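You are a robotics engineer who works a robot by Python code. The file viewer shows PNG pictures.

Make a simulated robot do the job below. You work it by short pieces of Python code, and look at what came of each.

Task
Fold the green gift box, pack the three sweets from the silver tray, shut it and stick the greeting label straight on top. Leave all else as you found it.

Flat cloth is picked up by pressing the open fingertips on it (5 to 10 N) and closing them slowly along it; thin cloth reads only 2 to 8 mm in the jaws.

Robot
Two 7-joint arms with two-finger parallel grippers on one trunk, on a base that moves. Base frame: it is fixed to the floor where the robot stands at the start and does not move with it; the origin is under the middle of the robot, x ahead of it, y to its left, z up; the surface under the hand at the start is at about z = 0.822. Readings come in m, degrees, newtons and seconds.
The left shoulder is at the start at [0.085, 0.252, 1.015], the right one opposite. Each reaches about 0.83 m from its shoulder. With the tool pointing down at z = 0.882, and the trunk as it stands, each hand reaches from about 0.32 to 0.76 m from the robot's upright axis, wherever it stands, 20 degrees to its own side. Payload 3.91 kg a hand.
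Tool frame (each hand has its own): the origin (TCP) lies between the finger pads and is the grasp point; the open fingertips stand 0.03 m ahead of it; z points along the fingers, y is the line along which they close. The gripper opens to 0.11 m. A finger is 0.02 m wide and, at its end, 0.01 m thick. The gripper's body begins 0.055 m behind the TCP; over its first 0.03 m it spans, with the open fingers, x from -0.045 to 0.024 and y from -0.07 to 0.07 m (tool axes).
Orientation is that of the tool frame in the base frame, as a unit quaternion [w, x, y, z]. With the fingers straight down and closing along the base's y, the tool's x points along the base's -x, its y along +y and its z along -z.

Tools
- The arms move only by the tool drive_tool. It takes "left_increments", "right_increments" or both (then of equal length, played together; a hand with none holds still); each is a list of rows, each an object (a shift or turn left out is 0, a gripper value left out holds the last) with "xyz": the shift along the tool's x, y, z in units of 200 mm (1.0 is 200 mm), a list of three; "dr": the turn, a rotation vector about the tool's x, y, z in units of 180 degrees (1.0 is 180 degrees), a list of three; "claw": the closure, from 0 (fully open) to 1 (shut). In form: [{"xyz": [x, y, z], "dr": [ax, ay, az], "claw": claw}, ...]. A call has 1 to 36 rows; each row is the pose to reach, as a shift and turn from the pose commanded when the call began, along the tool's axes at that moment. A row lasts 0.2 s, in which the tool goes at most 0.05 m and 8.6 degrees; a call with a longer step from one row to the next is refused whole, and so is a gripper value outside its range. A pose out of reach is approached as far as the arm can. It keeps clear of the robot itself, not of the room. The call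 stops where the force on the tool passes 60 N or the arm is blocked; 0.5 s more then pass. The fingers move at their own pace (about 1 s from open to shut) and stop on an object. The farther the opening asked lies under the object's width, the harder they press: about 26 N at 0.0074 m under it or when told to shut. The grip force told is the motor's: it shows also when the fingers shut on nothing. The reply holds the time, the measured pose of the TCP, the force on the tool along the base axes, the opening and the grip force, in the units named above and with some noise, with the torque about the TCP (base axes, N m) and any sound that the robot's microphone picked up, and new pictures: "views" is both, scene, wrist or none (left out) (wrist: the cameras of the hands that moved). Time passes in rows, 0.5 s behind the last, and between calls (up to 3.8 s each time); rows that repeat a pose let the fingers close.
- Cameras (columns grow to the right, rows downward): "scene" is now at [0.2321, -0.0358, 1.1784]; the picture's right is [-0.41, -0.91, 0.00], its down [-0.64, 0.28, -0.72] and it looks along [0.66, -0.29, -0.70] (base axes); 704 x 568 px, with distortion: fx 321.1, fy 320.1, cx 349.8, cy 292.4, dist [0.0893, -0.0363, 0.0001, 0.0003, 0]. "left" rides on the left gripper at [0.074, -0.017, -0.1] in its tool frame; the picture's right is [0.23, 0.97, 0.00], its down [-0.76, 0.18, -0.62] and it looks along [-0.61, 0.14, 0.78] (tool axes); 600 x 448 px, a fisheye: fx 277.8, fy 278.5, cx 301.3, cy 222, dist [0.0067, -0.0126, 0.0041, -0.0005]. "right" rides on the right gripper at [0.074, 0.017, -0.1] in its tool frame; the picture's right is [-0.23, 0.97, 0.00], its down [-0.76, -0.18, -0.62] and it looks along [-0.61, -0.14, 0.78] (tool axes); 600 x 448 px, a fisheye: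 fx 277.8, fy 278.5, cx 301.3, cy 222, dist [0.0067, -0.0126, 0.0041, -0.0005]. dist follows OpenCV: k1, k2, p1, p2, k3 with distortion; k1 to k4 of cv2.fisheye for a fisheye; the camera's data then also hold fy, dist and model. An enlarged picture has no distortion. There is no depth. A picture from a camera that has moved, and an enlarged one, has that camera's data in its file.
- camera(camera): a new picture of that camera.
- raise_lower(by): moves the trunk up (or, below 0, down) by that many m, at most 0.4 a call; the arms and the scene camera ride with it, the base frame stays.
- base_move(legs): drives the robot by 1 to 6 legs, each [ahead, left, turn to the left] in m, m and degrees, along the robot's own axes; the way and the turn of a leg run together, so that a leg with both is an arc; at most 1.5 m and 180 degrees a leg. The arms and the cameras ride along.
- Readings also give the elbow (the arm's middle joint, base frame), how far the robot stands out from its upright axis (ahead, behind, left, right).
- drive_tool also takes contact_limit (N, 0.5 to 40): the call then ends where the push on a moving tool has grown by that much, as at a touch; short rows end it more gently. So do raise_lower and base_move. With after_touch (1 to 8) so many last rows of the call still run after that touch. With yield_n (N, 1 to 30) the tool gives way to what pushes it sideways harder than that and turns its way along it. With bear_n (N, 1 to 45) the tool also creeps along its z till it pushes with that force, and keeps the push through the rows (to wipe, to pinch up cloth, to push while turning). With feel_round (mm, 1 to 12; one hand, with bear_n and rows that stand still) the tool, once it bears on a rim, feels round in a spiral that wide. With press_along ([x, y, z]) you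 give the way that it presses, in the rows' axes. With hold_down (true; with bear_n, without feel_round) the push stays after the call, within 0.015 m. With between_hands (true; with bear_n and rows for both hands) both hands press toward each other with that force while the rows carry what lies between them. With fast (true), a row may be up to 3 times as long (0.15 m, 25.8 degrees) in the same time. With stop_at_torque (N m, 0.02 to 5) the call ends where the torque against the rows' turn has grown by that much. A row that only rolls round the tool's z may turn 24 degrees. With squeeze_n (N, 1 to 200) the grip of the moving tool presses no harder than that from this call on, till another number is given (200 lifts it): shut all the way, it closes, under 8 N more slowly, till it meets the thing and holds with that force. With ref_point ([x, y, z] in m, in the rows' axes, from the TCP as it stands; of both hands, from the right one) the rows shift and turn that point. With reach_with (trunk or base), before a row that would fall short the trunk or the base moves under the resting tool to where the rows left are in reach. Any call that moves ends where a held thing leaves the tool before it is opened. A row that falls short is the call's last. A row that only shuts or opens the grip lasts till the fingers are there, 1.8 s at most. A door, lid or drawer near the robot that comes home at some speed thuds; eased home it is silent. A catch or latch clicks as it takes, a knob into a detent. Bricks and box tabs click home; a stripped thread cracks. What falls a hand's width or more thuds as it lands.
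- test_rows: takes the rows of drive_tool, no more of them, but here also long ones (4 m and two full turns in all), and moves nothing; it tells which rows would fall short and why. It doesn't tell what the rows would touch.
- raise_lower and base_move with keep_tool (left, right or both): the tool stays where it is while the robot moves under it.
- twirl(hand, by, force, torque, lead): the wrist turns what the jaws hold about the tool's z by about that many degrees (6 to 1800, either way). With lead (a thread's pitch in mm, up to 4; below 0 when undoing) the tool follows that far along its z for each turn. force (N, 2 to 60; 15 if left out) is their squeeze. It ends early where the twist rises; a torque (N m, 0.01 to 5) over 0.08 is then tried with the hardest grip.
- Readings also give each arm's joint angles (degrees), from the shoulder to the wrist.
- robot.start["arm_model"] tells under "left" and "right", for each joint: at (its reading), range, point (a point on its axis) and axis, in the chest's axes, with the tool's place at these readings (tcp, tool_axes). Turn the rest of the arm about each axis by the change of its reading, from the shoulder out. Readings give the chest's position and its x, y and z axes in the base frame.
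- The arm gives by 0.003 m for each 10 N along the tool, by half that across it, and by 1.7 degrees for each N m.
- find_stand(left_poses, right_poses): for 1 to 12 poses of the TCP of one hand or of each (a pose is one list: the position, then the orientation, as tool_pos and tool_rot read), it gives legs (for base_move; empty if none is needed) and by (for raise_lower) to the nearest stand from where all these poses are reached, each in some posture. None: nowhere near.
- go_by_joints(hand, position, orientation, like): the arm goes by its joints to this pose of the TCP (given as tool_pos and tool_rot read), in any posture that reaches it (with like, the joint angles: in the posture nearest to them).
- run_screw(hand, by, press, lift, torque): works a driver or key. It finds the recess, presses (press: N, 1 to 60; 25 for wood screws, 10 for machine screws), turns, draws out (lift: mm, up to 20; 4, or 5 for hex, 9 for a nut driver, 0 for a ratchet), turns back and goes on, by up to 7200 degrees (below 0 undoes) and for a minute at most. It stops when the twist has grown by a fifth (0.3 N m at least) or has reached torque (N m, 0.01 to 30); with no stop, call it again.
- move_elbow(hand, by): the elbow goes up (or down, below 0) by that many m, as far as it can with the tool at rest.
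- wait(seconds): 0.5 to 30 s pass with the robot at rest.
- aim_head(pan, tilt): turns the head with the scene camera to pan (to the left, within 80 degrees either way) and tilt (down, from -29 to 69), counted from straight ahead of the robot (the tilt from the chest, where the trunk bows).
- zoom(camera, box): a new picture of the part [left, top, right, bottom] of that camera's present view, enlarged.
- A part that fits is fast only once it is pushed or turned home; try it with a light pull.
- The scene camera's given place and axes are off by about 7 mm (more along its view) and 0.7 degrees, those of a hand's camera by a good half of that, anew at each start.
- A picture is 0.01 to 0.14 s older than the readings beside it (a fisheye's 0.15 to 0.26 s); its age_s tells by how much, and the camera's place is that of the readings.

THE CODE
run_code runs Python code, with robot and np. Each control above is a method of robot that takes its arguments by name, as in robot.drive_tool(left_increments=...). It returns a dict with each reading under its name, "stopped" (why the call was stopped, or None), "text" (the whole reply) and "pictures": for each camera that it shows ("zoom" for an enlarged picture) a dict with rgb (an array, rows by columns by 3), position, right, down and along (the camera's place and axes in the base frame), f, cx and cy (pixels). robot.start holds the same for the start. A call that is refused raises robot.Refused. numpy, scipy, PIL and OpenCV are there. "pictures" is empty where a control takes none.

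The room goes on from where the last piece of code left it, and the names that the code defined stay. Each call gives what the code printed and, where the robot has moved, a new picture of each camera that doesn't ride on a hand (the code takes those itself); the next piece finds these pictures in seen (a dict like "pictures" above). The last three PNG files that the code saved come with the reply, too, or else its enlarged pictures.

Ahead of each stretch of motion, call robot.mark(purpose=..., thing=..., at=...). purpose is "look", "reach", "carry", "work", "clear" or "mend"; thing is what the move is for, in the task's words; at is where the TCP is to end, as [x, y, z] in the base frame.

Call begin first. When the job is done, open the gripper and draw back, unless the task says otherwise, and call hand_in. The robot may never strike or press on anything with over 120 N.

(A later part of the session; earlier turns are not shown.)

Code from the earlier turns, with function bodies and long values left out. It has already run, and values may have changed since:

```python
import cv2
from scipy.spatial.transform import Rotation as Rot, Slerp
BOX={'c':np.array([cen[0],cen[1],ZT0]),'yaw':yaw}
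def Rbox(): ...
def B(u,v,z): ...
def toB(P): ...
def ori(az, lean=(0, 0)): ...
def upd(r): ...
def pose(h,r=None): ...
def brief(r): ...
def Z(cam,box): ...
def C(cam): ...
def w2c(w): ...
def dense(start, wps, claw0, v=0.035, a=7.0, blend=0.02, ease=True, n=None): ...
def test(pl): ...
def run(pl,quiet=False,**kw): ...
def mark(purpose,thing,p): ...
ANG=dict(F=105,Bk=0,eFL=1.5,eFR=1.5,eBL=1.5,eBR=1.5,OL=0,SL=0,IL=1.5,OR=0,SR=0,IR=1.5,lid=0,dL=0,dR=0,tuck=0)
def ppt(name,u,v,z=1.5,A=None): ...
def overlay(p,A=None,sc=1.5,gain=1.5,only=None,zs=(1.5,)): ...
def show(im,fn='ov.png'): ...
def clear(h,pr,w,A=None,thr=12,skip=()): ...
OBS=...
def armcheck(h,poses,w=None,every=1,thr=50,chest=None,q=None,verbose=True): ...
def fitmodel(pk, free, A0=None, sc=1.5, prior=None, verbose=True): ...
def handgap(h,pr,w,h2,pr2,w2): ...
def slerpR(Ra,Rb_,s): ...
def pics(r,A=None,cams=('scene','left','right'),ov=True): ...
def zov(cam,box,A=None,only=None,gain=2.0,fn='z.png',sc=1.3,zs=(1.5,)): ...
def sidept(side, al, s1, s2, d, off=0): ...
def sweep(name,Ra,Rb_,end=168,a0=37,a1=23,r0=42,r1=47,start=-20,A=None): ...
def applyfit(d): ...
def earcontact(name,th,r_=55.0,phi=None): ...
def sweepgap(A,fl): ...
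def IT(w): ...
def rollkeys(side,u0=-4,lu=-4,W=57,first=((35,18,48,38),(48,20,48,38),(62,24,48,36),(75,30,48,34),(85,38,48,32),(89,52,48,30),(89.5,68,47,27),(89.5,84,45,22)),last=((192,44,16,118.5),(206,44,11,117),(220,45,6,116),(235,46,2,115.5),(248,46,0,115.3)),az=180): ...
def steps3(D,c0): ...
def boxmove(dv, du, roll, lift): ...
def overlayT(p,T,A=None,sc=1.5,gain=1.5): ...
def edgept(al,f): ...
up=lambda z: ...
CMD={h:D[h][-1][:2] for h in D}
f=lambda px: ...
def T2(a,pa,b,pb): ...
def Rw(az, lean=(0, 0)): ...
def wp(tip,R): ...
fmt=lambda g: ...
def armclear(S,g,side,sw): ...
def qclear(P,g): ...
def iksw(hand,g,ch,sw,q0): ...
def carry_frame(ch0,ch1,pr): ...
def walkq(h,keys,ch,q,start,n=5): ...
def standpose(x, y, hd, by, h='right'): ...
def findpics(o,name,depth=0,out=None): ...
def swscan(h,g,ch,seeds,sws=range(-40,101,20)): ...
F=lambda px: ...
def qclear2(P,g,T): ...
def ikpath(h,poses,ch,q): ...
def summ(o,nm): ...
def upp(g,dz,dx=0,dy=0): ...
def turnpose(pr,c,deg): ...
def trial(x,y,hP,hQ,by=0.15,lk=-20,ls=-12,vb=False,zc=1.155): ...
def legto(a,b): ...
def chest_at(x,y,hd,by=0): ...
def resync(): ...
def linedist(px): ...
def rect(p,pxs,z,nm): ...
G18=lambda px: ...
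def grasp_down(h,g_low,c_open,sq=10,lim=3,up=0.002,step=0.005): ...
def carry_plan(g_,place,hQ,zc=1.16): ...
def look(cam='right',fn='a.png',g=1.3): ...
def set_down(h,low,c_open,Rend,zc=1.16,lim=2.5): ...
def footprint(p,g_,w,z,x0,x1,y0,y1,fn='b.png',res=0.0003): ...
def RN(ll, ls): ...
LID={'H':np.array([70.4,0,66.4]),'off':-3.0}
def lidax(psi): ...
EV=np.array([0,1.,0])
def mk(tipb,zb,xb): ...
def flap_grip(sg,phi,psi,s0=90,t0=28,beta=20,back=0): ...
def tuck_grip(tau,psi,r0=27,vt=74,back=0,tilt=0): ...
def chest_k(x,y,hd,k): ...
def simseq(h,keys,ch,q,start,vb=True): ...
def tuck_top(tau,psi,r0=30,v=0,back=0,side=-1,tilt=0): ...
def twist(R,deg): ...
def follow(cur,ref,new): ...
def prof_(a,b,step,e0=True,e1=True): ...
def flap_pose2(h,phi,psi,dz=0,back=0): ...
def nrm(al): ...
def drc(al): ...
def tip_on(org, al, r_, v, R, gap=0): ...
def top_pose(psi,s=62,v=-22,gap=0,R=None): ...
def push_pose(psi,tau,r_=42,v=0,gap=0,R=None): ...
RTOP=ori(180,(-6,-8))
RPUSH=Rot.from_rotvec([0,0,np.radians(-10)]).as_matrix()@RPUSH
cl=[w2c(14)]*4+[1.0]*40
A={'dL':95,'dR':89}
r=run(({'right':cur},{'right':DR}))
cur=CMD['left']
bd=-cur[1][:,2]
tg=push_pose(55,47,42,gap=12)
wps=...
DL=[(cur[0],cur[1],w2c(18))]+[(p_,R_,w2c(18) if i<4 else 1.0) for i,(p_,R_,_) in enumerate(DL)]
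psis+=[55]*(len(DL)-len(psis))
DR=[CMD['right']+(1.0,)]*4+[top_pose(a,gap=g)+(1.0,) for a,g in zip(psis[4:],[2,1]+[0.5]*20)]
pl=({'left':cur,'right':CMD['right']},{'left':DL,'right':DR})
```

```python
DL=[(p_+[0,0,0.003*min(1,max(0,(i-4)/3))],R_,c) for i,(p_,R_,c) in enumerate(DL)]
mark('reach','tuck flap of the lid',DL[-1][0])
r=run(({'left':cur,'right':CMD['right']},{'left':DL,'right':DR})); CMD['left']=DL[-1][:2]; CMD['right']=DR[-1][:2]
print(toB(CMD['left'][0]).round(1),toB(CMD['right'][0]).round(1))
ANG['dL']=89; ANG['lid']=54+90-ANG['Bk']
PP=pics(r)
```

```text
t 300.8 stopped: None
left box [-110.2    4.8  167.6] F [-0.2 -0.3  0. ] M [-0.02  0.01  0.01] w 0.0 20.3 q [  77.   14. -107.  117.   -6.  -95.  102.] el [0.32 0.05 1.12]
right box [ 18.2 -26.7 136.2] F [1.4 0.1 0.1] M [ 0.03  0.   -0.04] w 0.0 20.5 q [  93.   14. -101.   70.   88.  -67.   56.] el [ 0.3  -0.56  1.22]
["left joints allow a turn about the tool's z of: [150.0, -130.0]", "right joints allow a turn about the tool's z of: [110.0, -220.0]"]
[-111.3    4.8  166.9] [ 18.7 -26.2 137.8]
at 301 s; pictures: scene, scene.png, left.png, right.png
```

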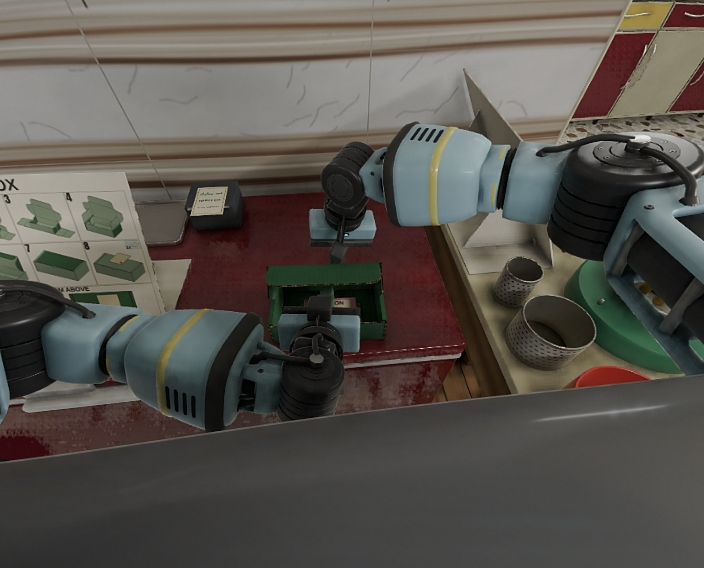

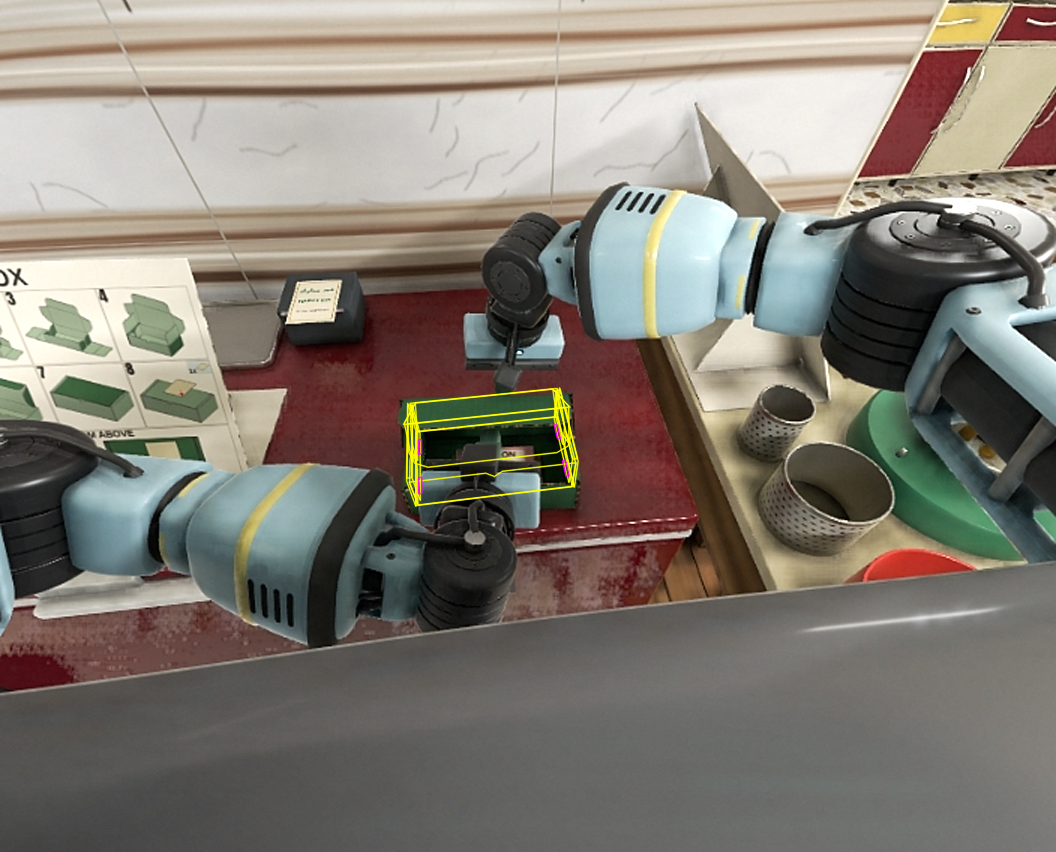

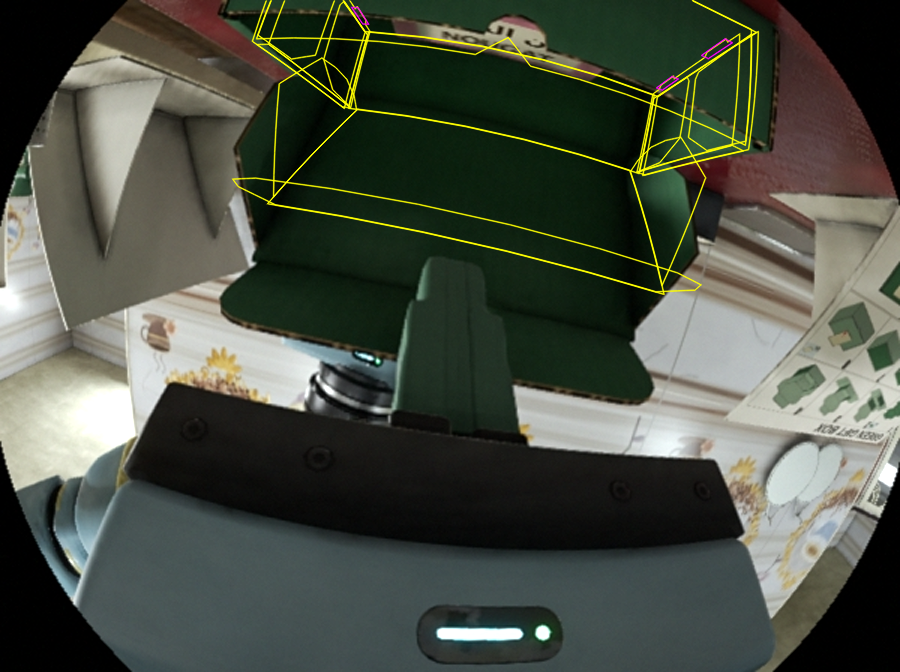

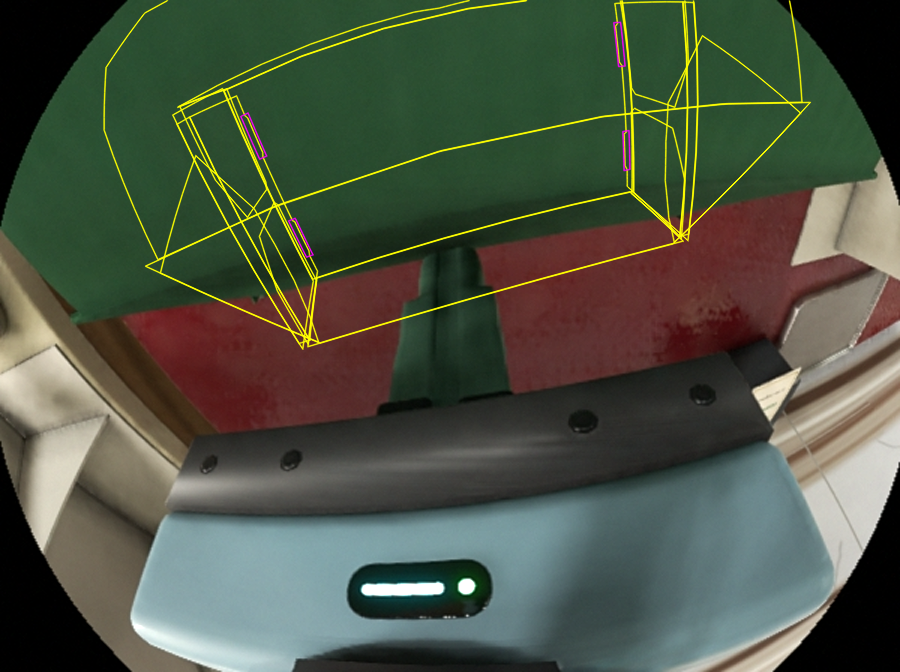

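```python
za=Z('left',(130,0,540,290)); show(np.clip(cv2.resize(za['rgb'],None,fx=1.7,fy=1.7,interpolation=cv2.INTER_CUBIC)*2.4,0,255).astype(np.uint8),'a.png')
zb=Z('scene',(250,235,410,365)); show(np.clip(cv2.resize(zb['rgb'],None,fx=1.3,fy=1.3,interpolation=cv2.INTER_CUBIC)*1.9,0,255).astype(np.uint8),'b.png')
pl_=C('left'); show(np.clip(cv2.resize(pl_['rgb'][:300,100:560],None,fx=2.4,fy=2.4,interpolation=cv2.INTER_CUBIC)*2.6,0,255).astype(np.uint8),'c.png')
```

```text
at 301 s; pictures: a.png, b.png, c.png
```

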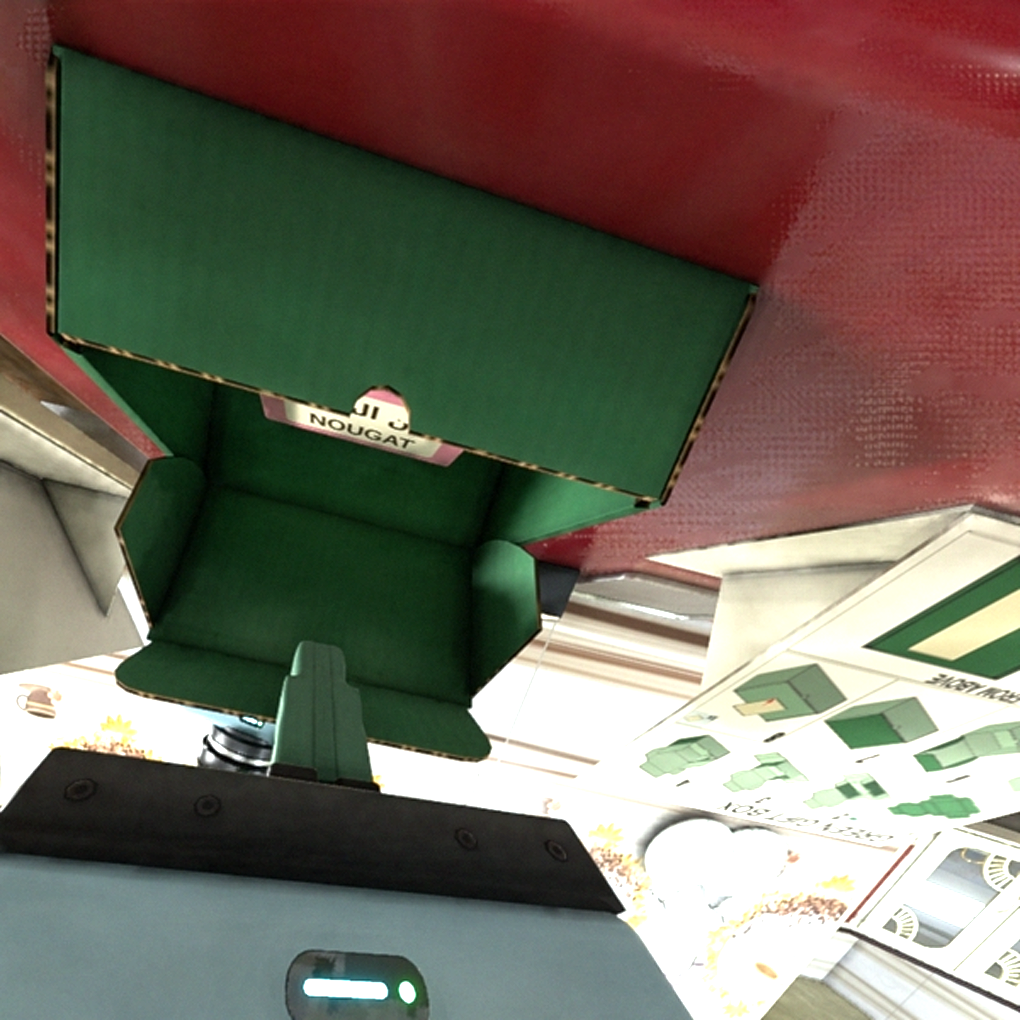

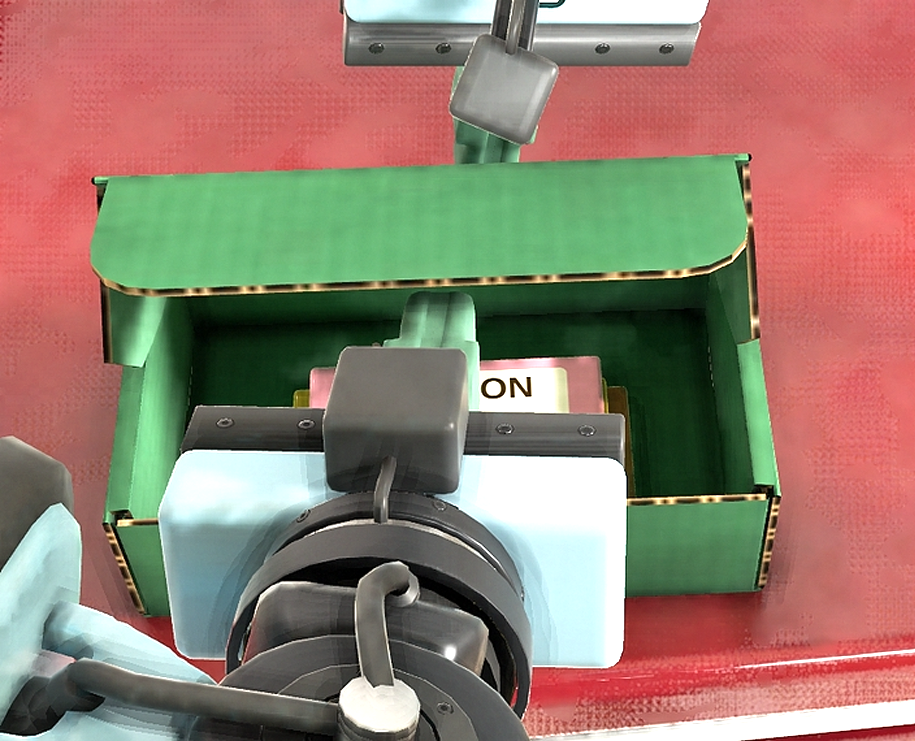

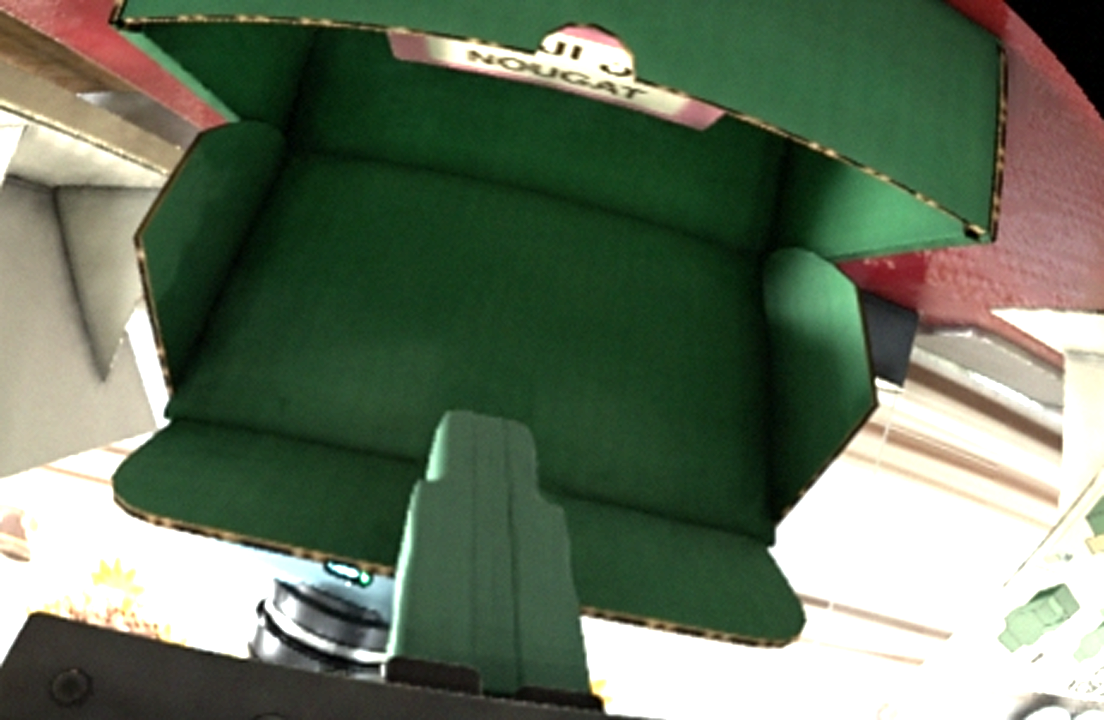

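```python
k=1.3/1.7
def kk(px): return ((px[0]+0.5)*k-0.5,(px[1]+0.5)*k-0.5)
pk=[(za,'F',(-132,-110,1.5),kk((62,337))),(za,'F',(-132,110,1.5),kk((657,502))),(za,'OR',(-68.5,-113.3,1.5),kk((55,50))),(za,'OL',(-68.5,113.3,1.5),kk((755,290))),(za,'F',(-121,0,1.5),kk((381,388))),
    (za,'dR',(237,-158.5,1.5),kk((117,527))),(za,'dL',(237,158.5,1.5),kk((541,630))),(za,'dR',(189,-158.5,1.5),kk((146,462))),(za,'dL',(189,158.5,1.5),kk((535,561))),
    (za,'lid',(262.5,-102.5,3),kk((150,638))),(za,'lid',(262.5,102.5,3),kk((471,705))),(za,'tuck',(323,-76,1.5),kk((133,693))),(za,'tuck',(323,76,1.5),kk((462,759))),
    (zb,'F',(-132,110,1.5),(117,523)),(zb,'F',(-132,-110,1.5),(766,496)),(zb,'lid',(262.5,102.5,0),(96,179)),(zb,'lid',(262.5,-102.5,0),(748,155)),(zb,'dL',(237,158.5,1.5),(107,361)),(zb,'dR',(237,-158.5,1.5),(757,339)),
    (zb,'tuck',(323,76,1.5),(165,293)),(zb,'tuck',(323,-76,1.5),(680,274))]
d,T=fitmodel(pk,['du','dv','yaw','F','lid','dL','dR','tuck'],A0={'lid':35},sc=1.3)
applyfit(d); print(BOX,ANG['lid']+ANG['Bk']-90)
show(overlay(za,None,sc=1.7,gain=2.4,only=('lid','dL','dR','tuck','F')),'a.png'); show(overlay(zb,None,sc=1.3,gain=1.9,only=('lid','dL','dR','tuck','F')),'b.png')
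print(toB(pose('right')[0]),clear('right',pose('right'),0,thr=20),clear('left',pose('left'),0,thr=30))
```

```text
{'du': -22.9, 'dv': -3.4, 'yaw': -4.9, 'F': 88.4, 'lid': 37.2, 'dL': 84.0, 'dR': 85.8, 'tuck': 40.5} max res mm 12.4
{'c': array([ 0.4868, -0.2933,  0.822 ]), 'yaw': np.float64(-0.14028543200881446)} 36.04343121574669
[ 42.942  -19.7708 136.2   ] {'lid:f-': -3.5} {'tuck:f+': 13.0}
at 301 s; pictures: a.png, b.png
```

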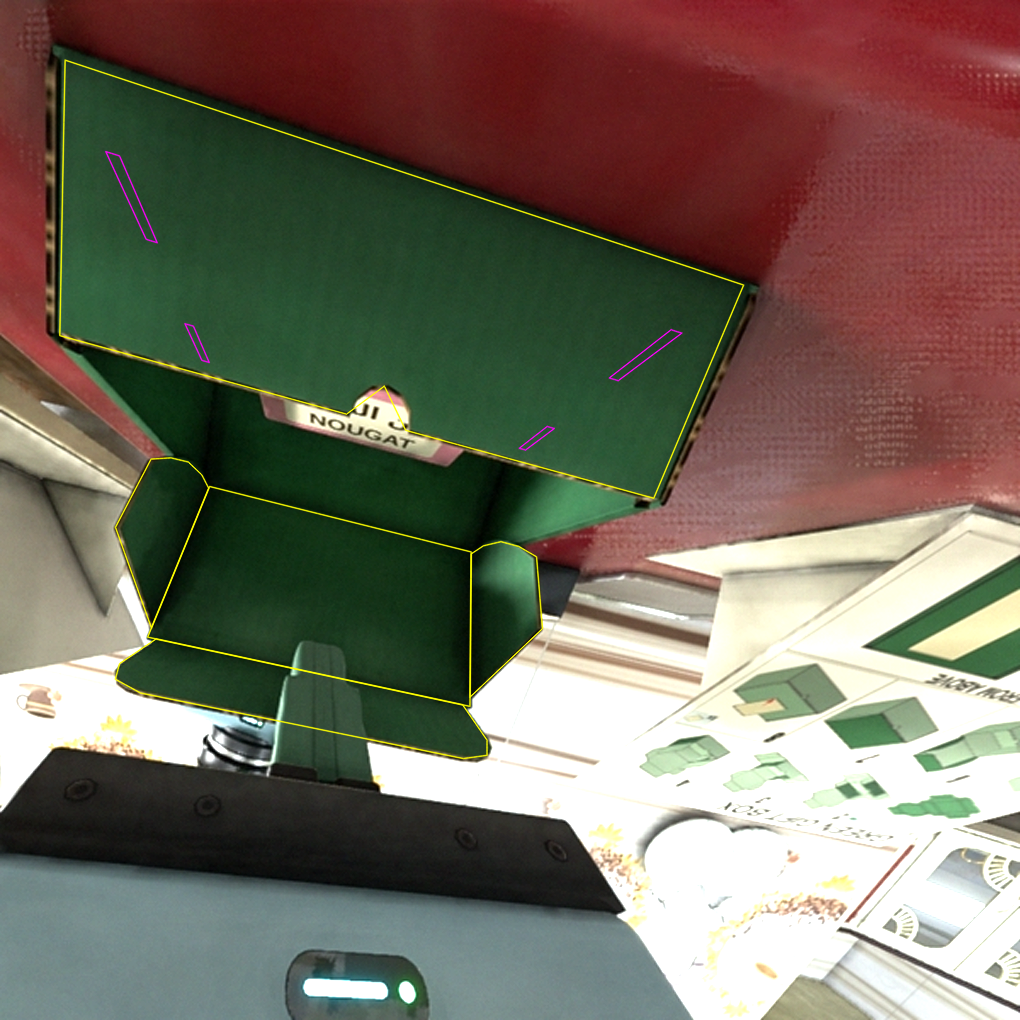

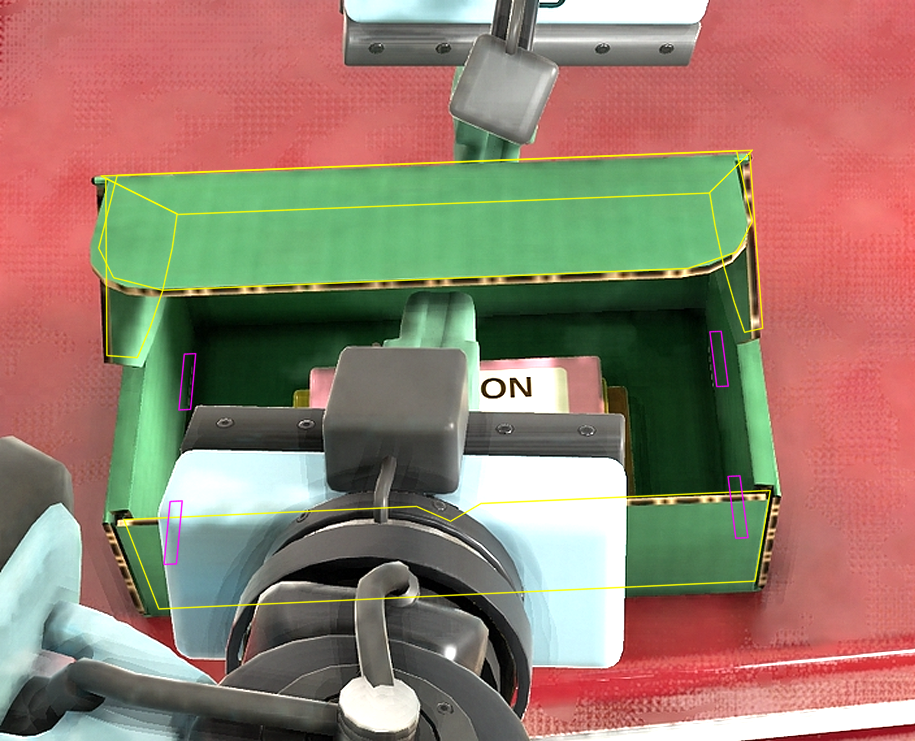

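```python
LID['H']=ppt('lid',132,0); PSI=ANG['lid']+ANG['Bk']-90
RTOP=CMD['right'][1]
RPUSH=Rot.from_rotvec([0,0,np.radians(-8)]).as_matrix()@ori(180,(-66,0))
def coords(pr,org,al):
    t=toB(pr[0]+pr[1][:,2]*0.03); z=toB(tip_on(org,al,0,0,pr[1])[0]+pr[1][:,2]*0.03); d=t-z
    return d@drc(al),d[1],d@nrm(al)
print('right on lid: s,v,gap',np.round(coords(pose('right'),LID['H'],PSI),1),'cmd',np.round(coords(CMD['right'],LID['H'],PSI),1))
s0,v0,g0=coords(CMD['right'],LID['H'],PSI)
cur=CMD['left']; print(toB(cur[0]))
tg=push_pose(PSI,ANG['tuck'],42,v=-10,gap=5); print(toB(tg[0]))
wps=[(cur[0]+Rbox()@np.array([-0.024,0,0.012]),cur[1]),(B(-112,-2,218),slerpR(cur[1],RPUSH,0.7)),(B(-92,-6,219),RPUSH),(tg[0],RPUSH)]
DL=dense(cur,wps,1.0,v=0.025,a=8,blend=0.012); n0=len(DL); KS=[(PSI,ANG['tuck'])]*n0
path=[(36.5,46),(37,54),(38,62),(40,69),(43,73),(46.5,76),(50,78),(53,80),(55.5,82),(57,83)]
DL+=[push_pose(a,t_,42,v=-10)+(1.0,) for a,t_ in path]; KS+=path
DR=[CMD['right']+(1.0,)]*n0+[top_pose(a,s=s0,v=v0,gap=g0*max(0,1-i/6)+0.0)+(1.0,) for i,(a,t_) in enumerate(path)]
pl=({'left':cur,'right':CMD['right']},{'left':DL,'right':DR}); test(pl); armcheck('left',DL,every=4,thr=40)
for pr,(a,t_),b_ in zip(DL,KS,DR):
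    A={'lid':a+90-ANG['Bk'],'tuck':t_}
    print(round(a),round(t_),toB(pr[0]).round(),toB(b_[0]).round(),clear('left',pr,0,A,thr=14),clear('right',b_,0,A,thr=14),handgap('left',pr,0,'right',b_,0))
```

```text
right on lid: s,v,gap [ 45.8 -15.3  -3.3] cmd [ 46.8 -14.7  -2. ]
[-88.8264   0.5955 166.8704]
[-72.8023  -6.1858 209.3831]
16 rows: every row is in reach
0 [  77.   14. -107.  119.   -6.  -97.  102.] err 0.000 0.0 el [0.32 0.05 1.12] {}
4 [  81.   16. -102.  121.    2.  -93.   97.] err 0.000 0.0 el [0.33 0.05 1.15] {}
8 [  79.   15. -104.  118.   -2.  -92.   99.] err 0.000 0.0 el [0.32 0.05 1.13] {}
12 [  75.   15. -109.  115.   -8.  -91.  102.] err 0.000 0.0 el [0.31 0.05 1.11] {}
15 [  73.   14. -110.  113.  -10.  -90.  103.] err 0.000 0.0 el [0.31 0.05 1.1 ] {}
36 41 [-99.   1. 172.] [ 43. -19. 138.] {'tuck:f+': 13.1} {'lid:f-': -2.8} ('f-', 50, 208)
36 41 [-112.    0.  187.] [ 43. -19. 138.] {'tuck:f+': 11.0} {'lid:f-': -2.8} ('f-', 41, 216)
36 41 [-112.   -2.  209.] [ 43. -19. 138.] {} {'lid:f-': -2.8} ('f+', 23, 211)
36 41 [-97.  -5. 218.] [ 43. -19. 138.] {'tuck:f+': 10.5} {'lid:f-': -2.8} ('f-', 8, 194)
36 41 [-80.  -6. 213.] [ 43. -19. 138.] {'tuck:f-': 6.2} {'lid:f-': -2.8} ('f-', 5, 178)
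36 41 [-73.  -6. 209.] [ 43. -19. 138.] {'tuck:f-': 4.3} {'lid:f-': -2.8} ('F-', 5, 171)
36 46 [-77.  -6. 199.] [ 43. -19. 138.] {'tuck:f+': -0.7} {'lid:f-': -2.8} ('F-', 15, 176)
37 54 [-80.  -6. 191.] [ 43. -19. 138.] {'tuck:f-': -1.0} {'lid:f-': -2.6} ('F-', 24, 180)
38 62 [-82.  -6. 182.] [ 42. -19. 137.] {'tuck:f-': -1.3} {'lid:f-': -2.4} ('F-', 32, 184)
40 69 [-85.  -6. 172.] [ 41. -19. 137.] {'tuck:f+': -1.5} {'lid:f-': -2.2} ('F-', 42, 187)
43 73 [-89.  -6. 162.] [ 39. -19. 135.] {'tuck:f+': -1.3} {'lid:f-': -1.9} ('F-', 51, 191)
46 76 [-92.  -6. 151.] [ 37. -19. 134.] {'tuck:f+': -0.9} {'lid:f-': -1.7} ('cable', 56, 195)
50 78 [-95.  -6. 141.] [ 34. -19. 132.] {'tuck:f+': -0.7} {'lid:f-': -1.2} ('cable', 58, 198)
53 80 [-97.  -6. 132.] [ 32. -19. 130.] {'tuck:f+': -0.5} {'lid:f-': -1.0} ('cable', 60, 200)
56 82 [-98.  -6. 125.] [ 31. -19. 128.] {'tuck:f+': -0.4} {'lid:f-': -0.8} ('cable', 61, 202)
57 83 [-98.  -6. 120.] [ 30. -19. 127.] {'tuck:f+': -0.4} {'lid:f-': -0.7} ('cable', 62, 203)
at 301 s; pictures: scene
```

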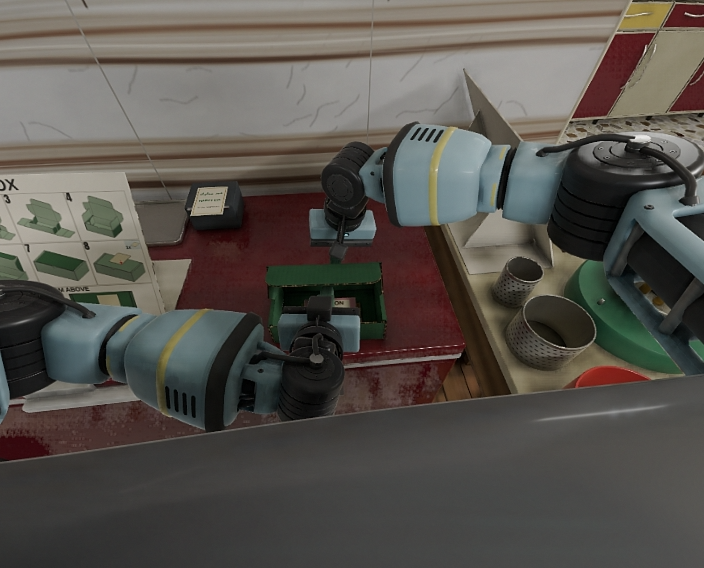

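```python
tg=push_pose(PSI,ANG['tuck'],44,v=18,gap=5)
wps=[(cur[0]+Rbox()@np.array([-0.024,0.004,0.012]),cur[1]),(B(-112,16,216),slerpR(cur[1],RPUSH,0.7)),(B(-94,22,218),RPUSH),(tg[0],RPUSH)]
DL=dense(cur,wps,1.0,v=0.025,a=8,blend=0.012); n0=len(DL); KS=[(PSI,ANG['tuck'])]*n0
vs=np.interp(np.arange(len(path)),[0,2,len(path)-1],[17,15,3]); rs=np.interp(np.arange(len(path)),[0,3],[44,42])
DL+=[push_pose(a,t_,r_,v=v_)+(1.0,) for (a,t_),v_,r_ in zip(path,vs,rs)]; KS+=path
DR=[CMD['right']+(1.0,)]*n0+[top_pose(a,s=s0,v=v0,gap=g0*max(0,1-i/6)+0.0)+(1.0,) for i,(a,t_) in enumerate(path)]
print([handgap('left',pr,0,'right',b_,0)[1] for pr,b_ in zip(DL,DR)])
print([clear('left',pr,0,{'lid':a+90-ANG['Bk'],'tuck':t_},thr=14) for pr,(a,t_) in zip(DL,KS)][:7])
```

```text
[50, 43, 26, 13, 14, 11, 19, 27, 35, 44, 53, 59, 61, 62, 63, 64]
[{'tuck:f+': 13.2}, {'tuck:f+': 11.0}, {}, {'tuck:f+': 10.4}, {'tuck:f-': 5.7}, {'tuck:f-': 4.4}, {'tuck:f-': -1.0}]
at 301 s; pictures: none, as the robot has not moved
```

```python
n1=n0+6
mark('mend','tuck flap of the lid',DL[n1-1][0])
r=run(({'left':cur,'right':CMD['right']},{'left':DL[:n1],'right':DR[:n1]})); CMD['left']=DL[n1-1][:2]; CMD['right']=DR[n1-1][:2]
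print(toB(CMD['left'][0]).round(1),toB(CMD['right'][0]).round(1))
ANG['lid']=KS[n1-1][0]+90-ANG['Bk']; ANG['tuck']=KS[n1-1][1]; ANG['dL']=ANG['dR']=86
def views():
    global za,zb
    za=zov('left',(130,0,540,290),only=('lid','dL','dR','tuck','F'),fn='a.png',gain=2.4)
    zb=zov('scene',(250,235,410,365),only=('lid','dL','dR','tuck','F'),fn='b.png',gain=1.9)
views()
```

```text
t 303.6 stopped: None
left box [-91.6  14.6 152.8] F [-0.9 -0.5  4.7] M [-0.02 -0.07 -0.05] w 0.0 20.3 q [  76.   18. -108.  118.   -7.  -90.  101.] el [0.31 0.07 1.12]
right box [ 36.2 -19.5 131.6] F [-0.5  0.7  0.6] M [ 0.02  0.   -0.03] w 0.0 19.8 q [  93.   15. -101.   72.   87.  -66.   58.] el [ 0.3  -0.57  1.21]
["left joints allow a turn about the tool's z of: [320.0, -130.0]", "right joints allow a turn about the tool's z of: [110.0, -230.0]"]
[-92.1  13.7 151. ] [ 36.6 -19.1 133.6]
at 304 s; pictures: scene, a.png, b.png
```

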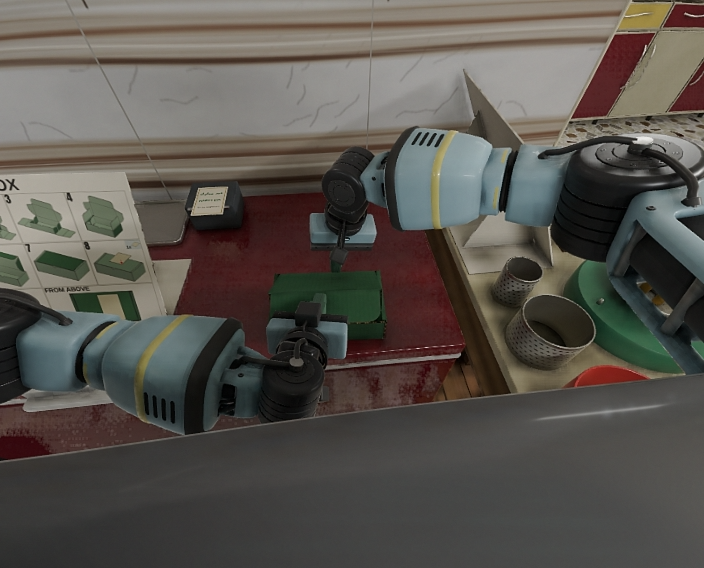

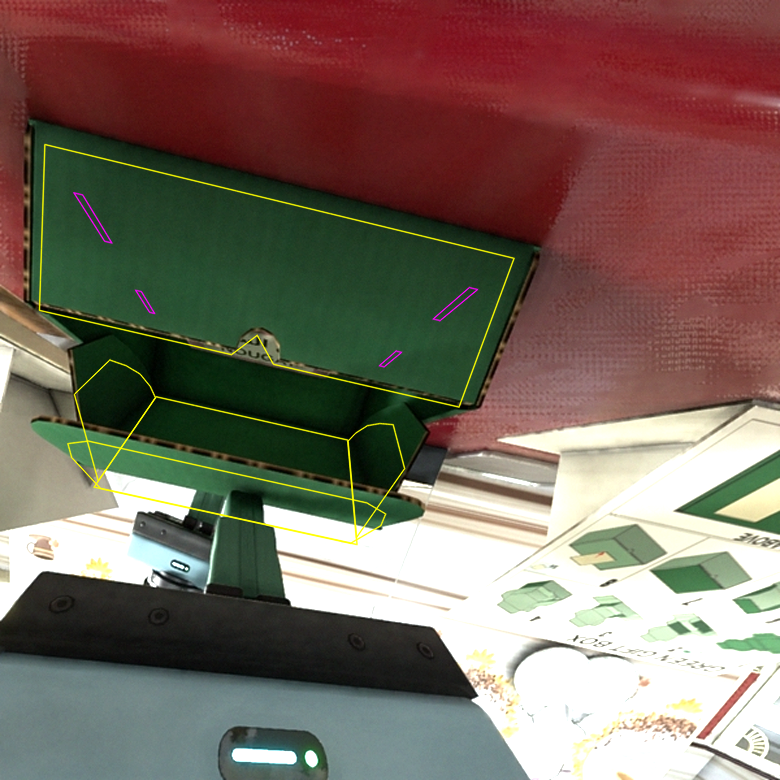

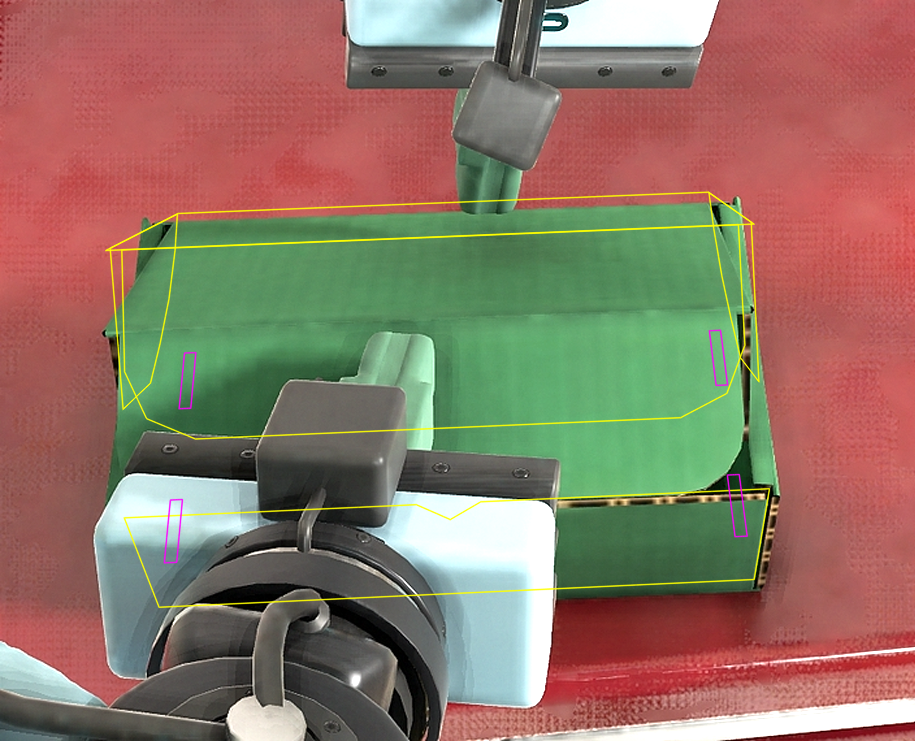

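```python
pk=[(za,'F',(-132,-110,1.5),(37,303)),(za,'F',(-132,110,1.5),(474,405)),(za,'OR',(-68.5,-113.3,1.5),(29,122)),(za,'OL',(-68.5,113.3,1.5),(537,250)),(za,'F',(-121,0,1.5),(262,328)),
    (za,'dR',(237,-158.5,1.5),(71,351)),(za,'dL',(237,158.5,1.5),(427,428)),(za,'tuck',(323,-76,1.5),(55,420)),(za,'tuck',(323,76,1.5),(405,500)),
    (zb,'F',(-132,-110,1.5),(766,496)),(zb,'lid',(262.5,102.5,0),(106,332)),(zb,'lid',(262.5,-102.5,0),(751,307)),(zb,'lid',(132,102.5,0),(177,222)),(zb,'lid',(132,-102.5,0),(709,202))]
d,T=fitmodel(pk,['du','dv','yaw','F','lid','dL','dR','tuck'],A0={'lid':58,'tuck':60},sc=1.3)
applyfit(d); LID['H']=ppt('lid',132,0); PSI=ANG['lid']+ANG['Bk']-90; print(BOX,PSI)
show(overlay(za,None,sc=1.3,gain=2.4,only=('lid','dL','dR','tuck','F')),'a.png'); show(overlay(zb,None,sc=1.3,gain=1.9,only=('lid','dL','dR','tuck','F')),'b.png')
print('right on lid',np.round(coords(pose('right'),LID['H'],PSI),1),'left on tuck',np.round(coords(pose('left'),LID['H']+130.5*drc(PSI),PSI+ANG['tuck']),1))
print(ppt('tuck',323,0),ppt('F',-132,50))
```

```text
{'du': -5.1, 'dv': 2.6, 'yaw': -0.3, 'F': 88.4, 'lid': 58.3, 'dL': 88.8, 'dR': 87.5, 'tuck': 50.8} max res mm 5.3
{'c': array([ 0.4821, -0.29  ,  0.822 ]), 'yaw': np.float64(-0.14551071191699846)} 57.130373492538325
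right on lid [ 39.5 -17.3  10.3] left on tuck [16.   8.1  1.2]
[-98.8819   0.     118.6924] [-68.8217  50.      66.4745]
at 304 s; pictures: a.png, b.png
```

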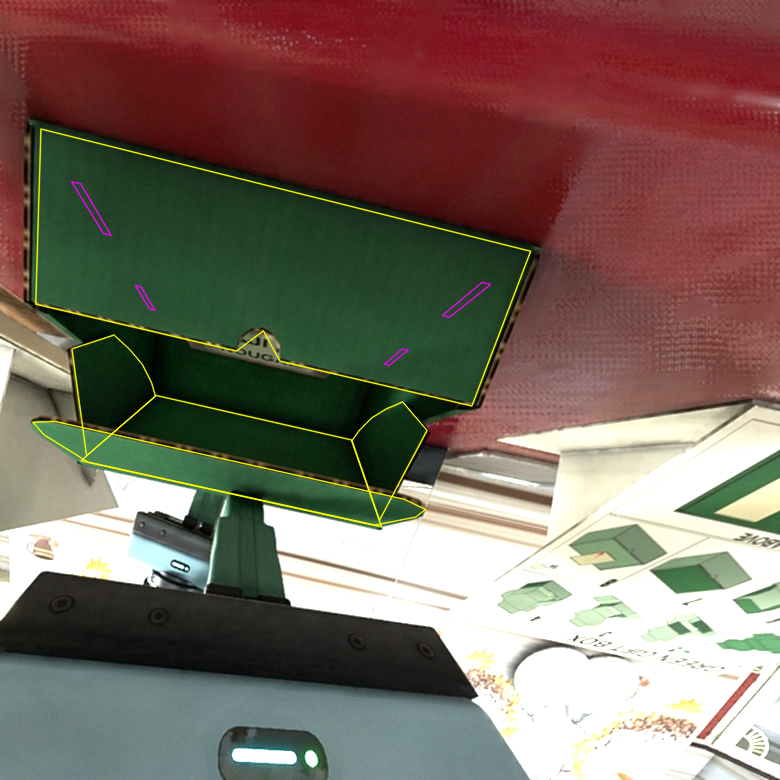

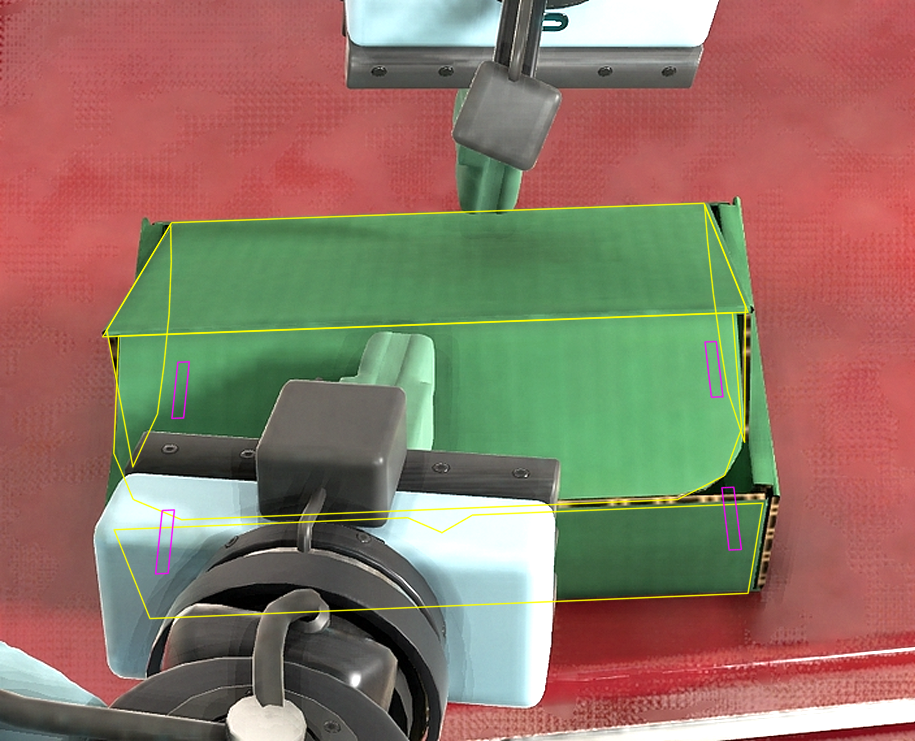

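```python
r=upd(robot.wait(seconds=1.0)); brief(r)
Fl=Rbox().T@np.array(r['left_contact_force']); Ml=Rbox().T@np.array(r['left_moment']); pc=toB(pose('left')[0])/1000
cr=(LID['H']+130.5*drc(PSI))/1000; H=LID['H']/1000
for nm,o in (('crease',cr),('hinge',H)): print(nm,(Ml+np.cross(pc-o,Fl))[1])
```

```text
t 304.6 stopped: None
left box [-86.5  11.5 152.7] F [-1.6 -0.8  3. ] M [-0.06 -0.03 -0.03] w 0.0 20.8 q [  76.   18. -108.  118.   -7.  -90.  101.] el [0.31 0.07 1.12]
right box [ 41.3 -21.9 131.8] F [ 0.5 -0.4  0.4] M [-0.04 -0.02  0.01] w 0.0 20.4 q [  93.   15. -101.   72.   87.  -66.   58.] el [ 0.3  -0.57  1.21]
crease 0.08256571214511008
hinge 0.29841930239156933
at 305 s; pictures: scene
```

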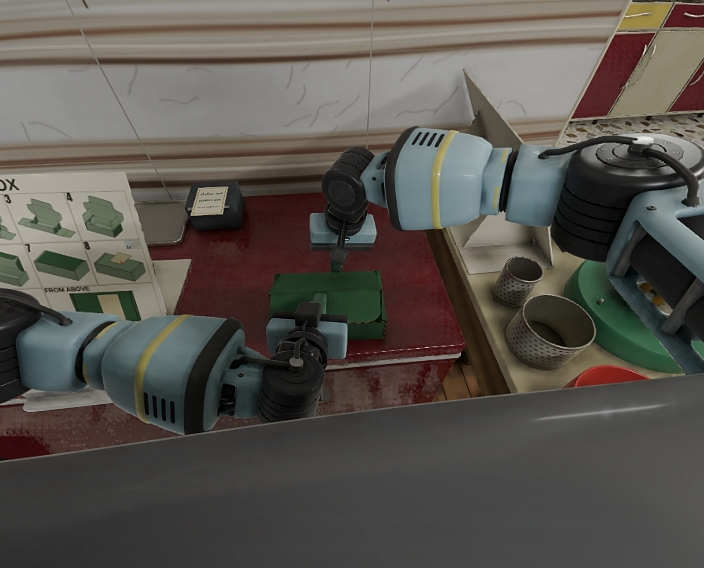

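```python
def Rpr(pitch,roll):
    R0=np.array([[-1.,0,0],[0,1,0],[0,0,-1]]).T
    return Rbox()@Rot.from_euler('y',pitch,degrees=True).as_matrix()@Rot.from_euler('x',-roll,degrees=True).as_matrix()@R0
print(Rbox().T@Rpr(12,22))
def bar_pose(psi,tau,pitch,h,v=-5,gap=0,roll=20):
    al=psi+tau; cr=LID['H']+130.5*drc(psi); p_=np.radians(pitch); m=np.array([np.cos(p_),0,-np.sin(p_)]); a=np.array([-np.sin(p_),0,-np.cos(p_)])
    cs=[cr+60.5*drc(al)+s_*1.5*nrm(al) for s_ in (1,-1)]; Pt=min(cs,key=lambda c:c@m)
    return wp(B(*(Pt-(10+gap)*m+h*a+EV*v)),Rpr(pitch,roll))
RTOP=Rpr(2,-24); ST_=dict(s=53,v=-10)
P0=57.5
curL=CMD['left']; curR=CMD['right']
tR=top_pose(P0,gap=-1.5,**ST_)
DR=dense(curR,[(top_pose(P0,gap=5,R=slerpR(curR[1],RTOP,0.75),**ST_)),tR+(None,0.006)],1.0,v=0.02,a=7,blend=0.005)
b0=bar_pose(P0,41,14,17,gap=6)
def tipw(u,v,z,R): return wp(B(u,v,z),R)
R1,R2,R3=[slerpR(curL[1],b0[1],s) for s in (0.12,0.55,0.88)]
DL=[curL+(1.0,)]*(len(DR)-1)+dense(curL,[tipw(-75,8,155,R1),tipw(-112,2,150,R2),tipw(-122,-3,132,R3),b0],1.0,v=0.03,a=8,blend=0.01)
DR+=[DR[-1]]*(len(DL)-len(DR))
taus=[44,49,55,62,69,76,83,90,96,101,105,107]
SW=[bar_pose(P0,t_,np.interp(t_,[41,65,107],[14,11,2]),np.interp(t_,[41,75,107],[17,14,5.5]))+(1.0,) for t_ in taus]
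pl=({'left':curL,'right':curR},{'left':DL+SW,'right':DR+[DR[-1]]*len(SW)}); test(pl)
armcheck('left',DL+SW,every=4,thr=40); armcheck('right',DR,every=20,thr=50)
for i,(a,b_) in enumerate(zip(*[pl[1][h] for h in ('left','right')])):
    t_=41 if i<len(DL) else taus[i-len(DL)]; A={'lid':P0+90-ANG['Bk'],'tuck':t_}
    print(i,t_,toB(a[0]+a[1][:,2]*0.03).round(),clear('left',a,0,A,thr=12),clear('right',b_,0,A,thr=12),handgap('left',a,0,'right',b_,0))
```

```text
[[-0.9781 -0.0779 -0.1928]
 [ 0.      0.9272 -0.3746]
 [ 0.2079 -0.3664 -0.9069]]
28 rows: every row is in reach
0 [  76.   18. -108.  118.   -7.  -90.  101.] err 0.000 0.0 el [0.31 0.07 1.12] {}
4 [  77.   19. -106.  121.   -2.  -90.  100.] err 0.000 0.0 el [0.31 0.08 1.13] {}
8 [ 79.  23. -91. 123.  38. -83.  93.] err 0.000 0.0 el [0.32 0.1  1.15] {}
12 [ 77.  23. -81. 108.  73. -79.  78.] err 0.000 0.0 el [0.32 0.1  1.14] {}
16 [ 74.  19. -78.  92.  87. -81.  67.] err 0.000 0.0 el [0.31 0.08 1.12] {}
20 [ 72.  19. -79.  91.  83. -78.  65.] err 0.000 0.0 el [0.31 0.08 1.12] {}
24 [ 72.  19. -80.  89.  78. -74.  63.] err 0.000 0.0 el [0.31 0.07 1.11] {}
27 [ 72.  19. -81.  89.  76. -73.  62.] err 0.000 0.0 el [0.31 0.07 1.12] {}
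0 [  92.   16. -100.   72.   89.  -66.   57.] err 0.000 0.0 el [ 0.3  -0.57  1.21] {}
15 [ 86.  21. -93.  73.  97. -61.  53.] err 0.000 0.0 el [ 0.28 -0.6   1.18] {}
0 41 [-60.   7. 139.] {'tuck:f+': -3.8} {'lid:f-': 8.8} ('cable', 59, 203)
1 41 [-60.   7. 139.] {'tuck:f+': -3.8} {'lid:f-': 5.6} ('cable', 61, 209)
2 41 [-60.   7. 139.] {'tuck:f+': -3.8} {'lid:f-': 2.4} ('cable', 63, 215)
3 41 [-60.   7. 139.] {'tuck:f+': -3.8} {'lid:f-': -1.6} ('cable', 65, 219)
4 41 [-66.   7. 145.] {'tuck:f+': 2.1} {'lid:f-': -2.4} ('cable', 65, 217)
5 41 [-76.   8. 154.] {} {'lid:f-': -2.4} ('F-', 63, 211)
6 41 [-84.   6. 153.] {} {'lid:f-': -2.4} ('F-', 63, 202)
7 41 [-92.   5. 152.] {} {'lid:f-': -2.4} ('cable', 61, 192)
8 41 [-100.    4.  151.] {} {'lid:f-': -2.4} ('cable', 58, 182)
9 41 [-109.    2.  150.] {} {'lid:f-': -2.4} ('cable', 55, 172)
10 41 [-114.    1.  146.] {} {'lid:f-': -2.4} ('cable', 48, 157)
11 41 [-117.   -0.  141.] {'tuck:f+': 11.6} {'lid:f-': -2.4} ('cable', 40, 141)
12 41 [-119.   -2.  136.] {'tuck:f+': 8.2} {'lid:f-': -2.4} ('body', 32, 124)
13 41 [-122.   -3.  130.] {'tuck:f+': 8.8} {'lid:f-': -2.4} ('body', 21, 108)
14 41 [-122.   -4.  121.] {'tuck:f-': 6.7} {'lid:f-': -2.4} ('body', 11, 95)
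15 41 [-121.   -5.  117.] {'tuck:f+': 5.1} {'lid:f-': -2.4} ('body', 9, 90)
16 44 [-115.   -5.  112.] {'tuck:f+': -0.9} {'lid:f-': -2.4} ('body', 10, 87)
17 49 [-114.   -5.  107.] {'tuck:f+': -0.8} {'lid:f-': -2.4} ('body', 12, 88)
18 55 [-111.   -5.  102.] {'tuck:f+': -0.6} {'lid:f-': -2.4} ('body', 13, 88)
19 62 [-108.   -5.   95.] {'tuck:f+': -0.5} {'lid:f-': -2.4} ('body', 15, 88)
20 69 [-104.   -5.   89.] {'tuck:f+': -0.4} {'lid:f-': -2.4} ('body', 17, 88)
21 76 [-99.  -5.  84.] {'tuck:f+': -0.3} {'lid:f-': -2.4} ('body', 18, 88)
22 83 [-93.  -5.  80.] {'tuck:f+': -0.2} {'lid:f-': -2.4} ('body', 19, 88)
23 90 [-86.  -5.  77.] {'F:f+': 10.8, 'tuck:f+': -0.2, 'tuck:body': 10.4} {'lid:f-': -2.4} ('body', 20, 88)
24 96 [-81.  -5.  75.] {'F:f+': 7.0, 'lid:body': 7.7, 'tuck:f+': -0.1, 'tuck:body': 6.6} {'lid:f-': -2.4} ('body', 21, 87)
25 101 [-76.  -5.  74.] {'F:f+': 6.1, 'lid:body': 3.8, 'tuck:f+': -0.1, 'tuck:body': 3.3} {'lid:f-': -2.4} ('body', 21, 87)
26 105 [-72.  -5.  74.] {'F:f+': 5.8, 'lid:body': 0.7, 'tuck:f+': -0.1, 'tuck:body': 0.7} {'lid:f-': -2.4} ('body', 21, 86)
27 107 [-70.  -5.  74.] {'F:f+': 5.8, 'lid:body': -0.9, 'tuck:f+': -0.0, 'tuck:body': -0.9} {'lid:f-': -2.4} ('body', 21, 86)
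at 305 s; pictures: scene
```

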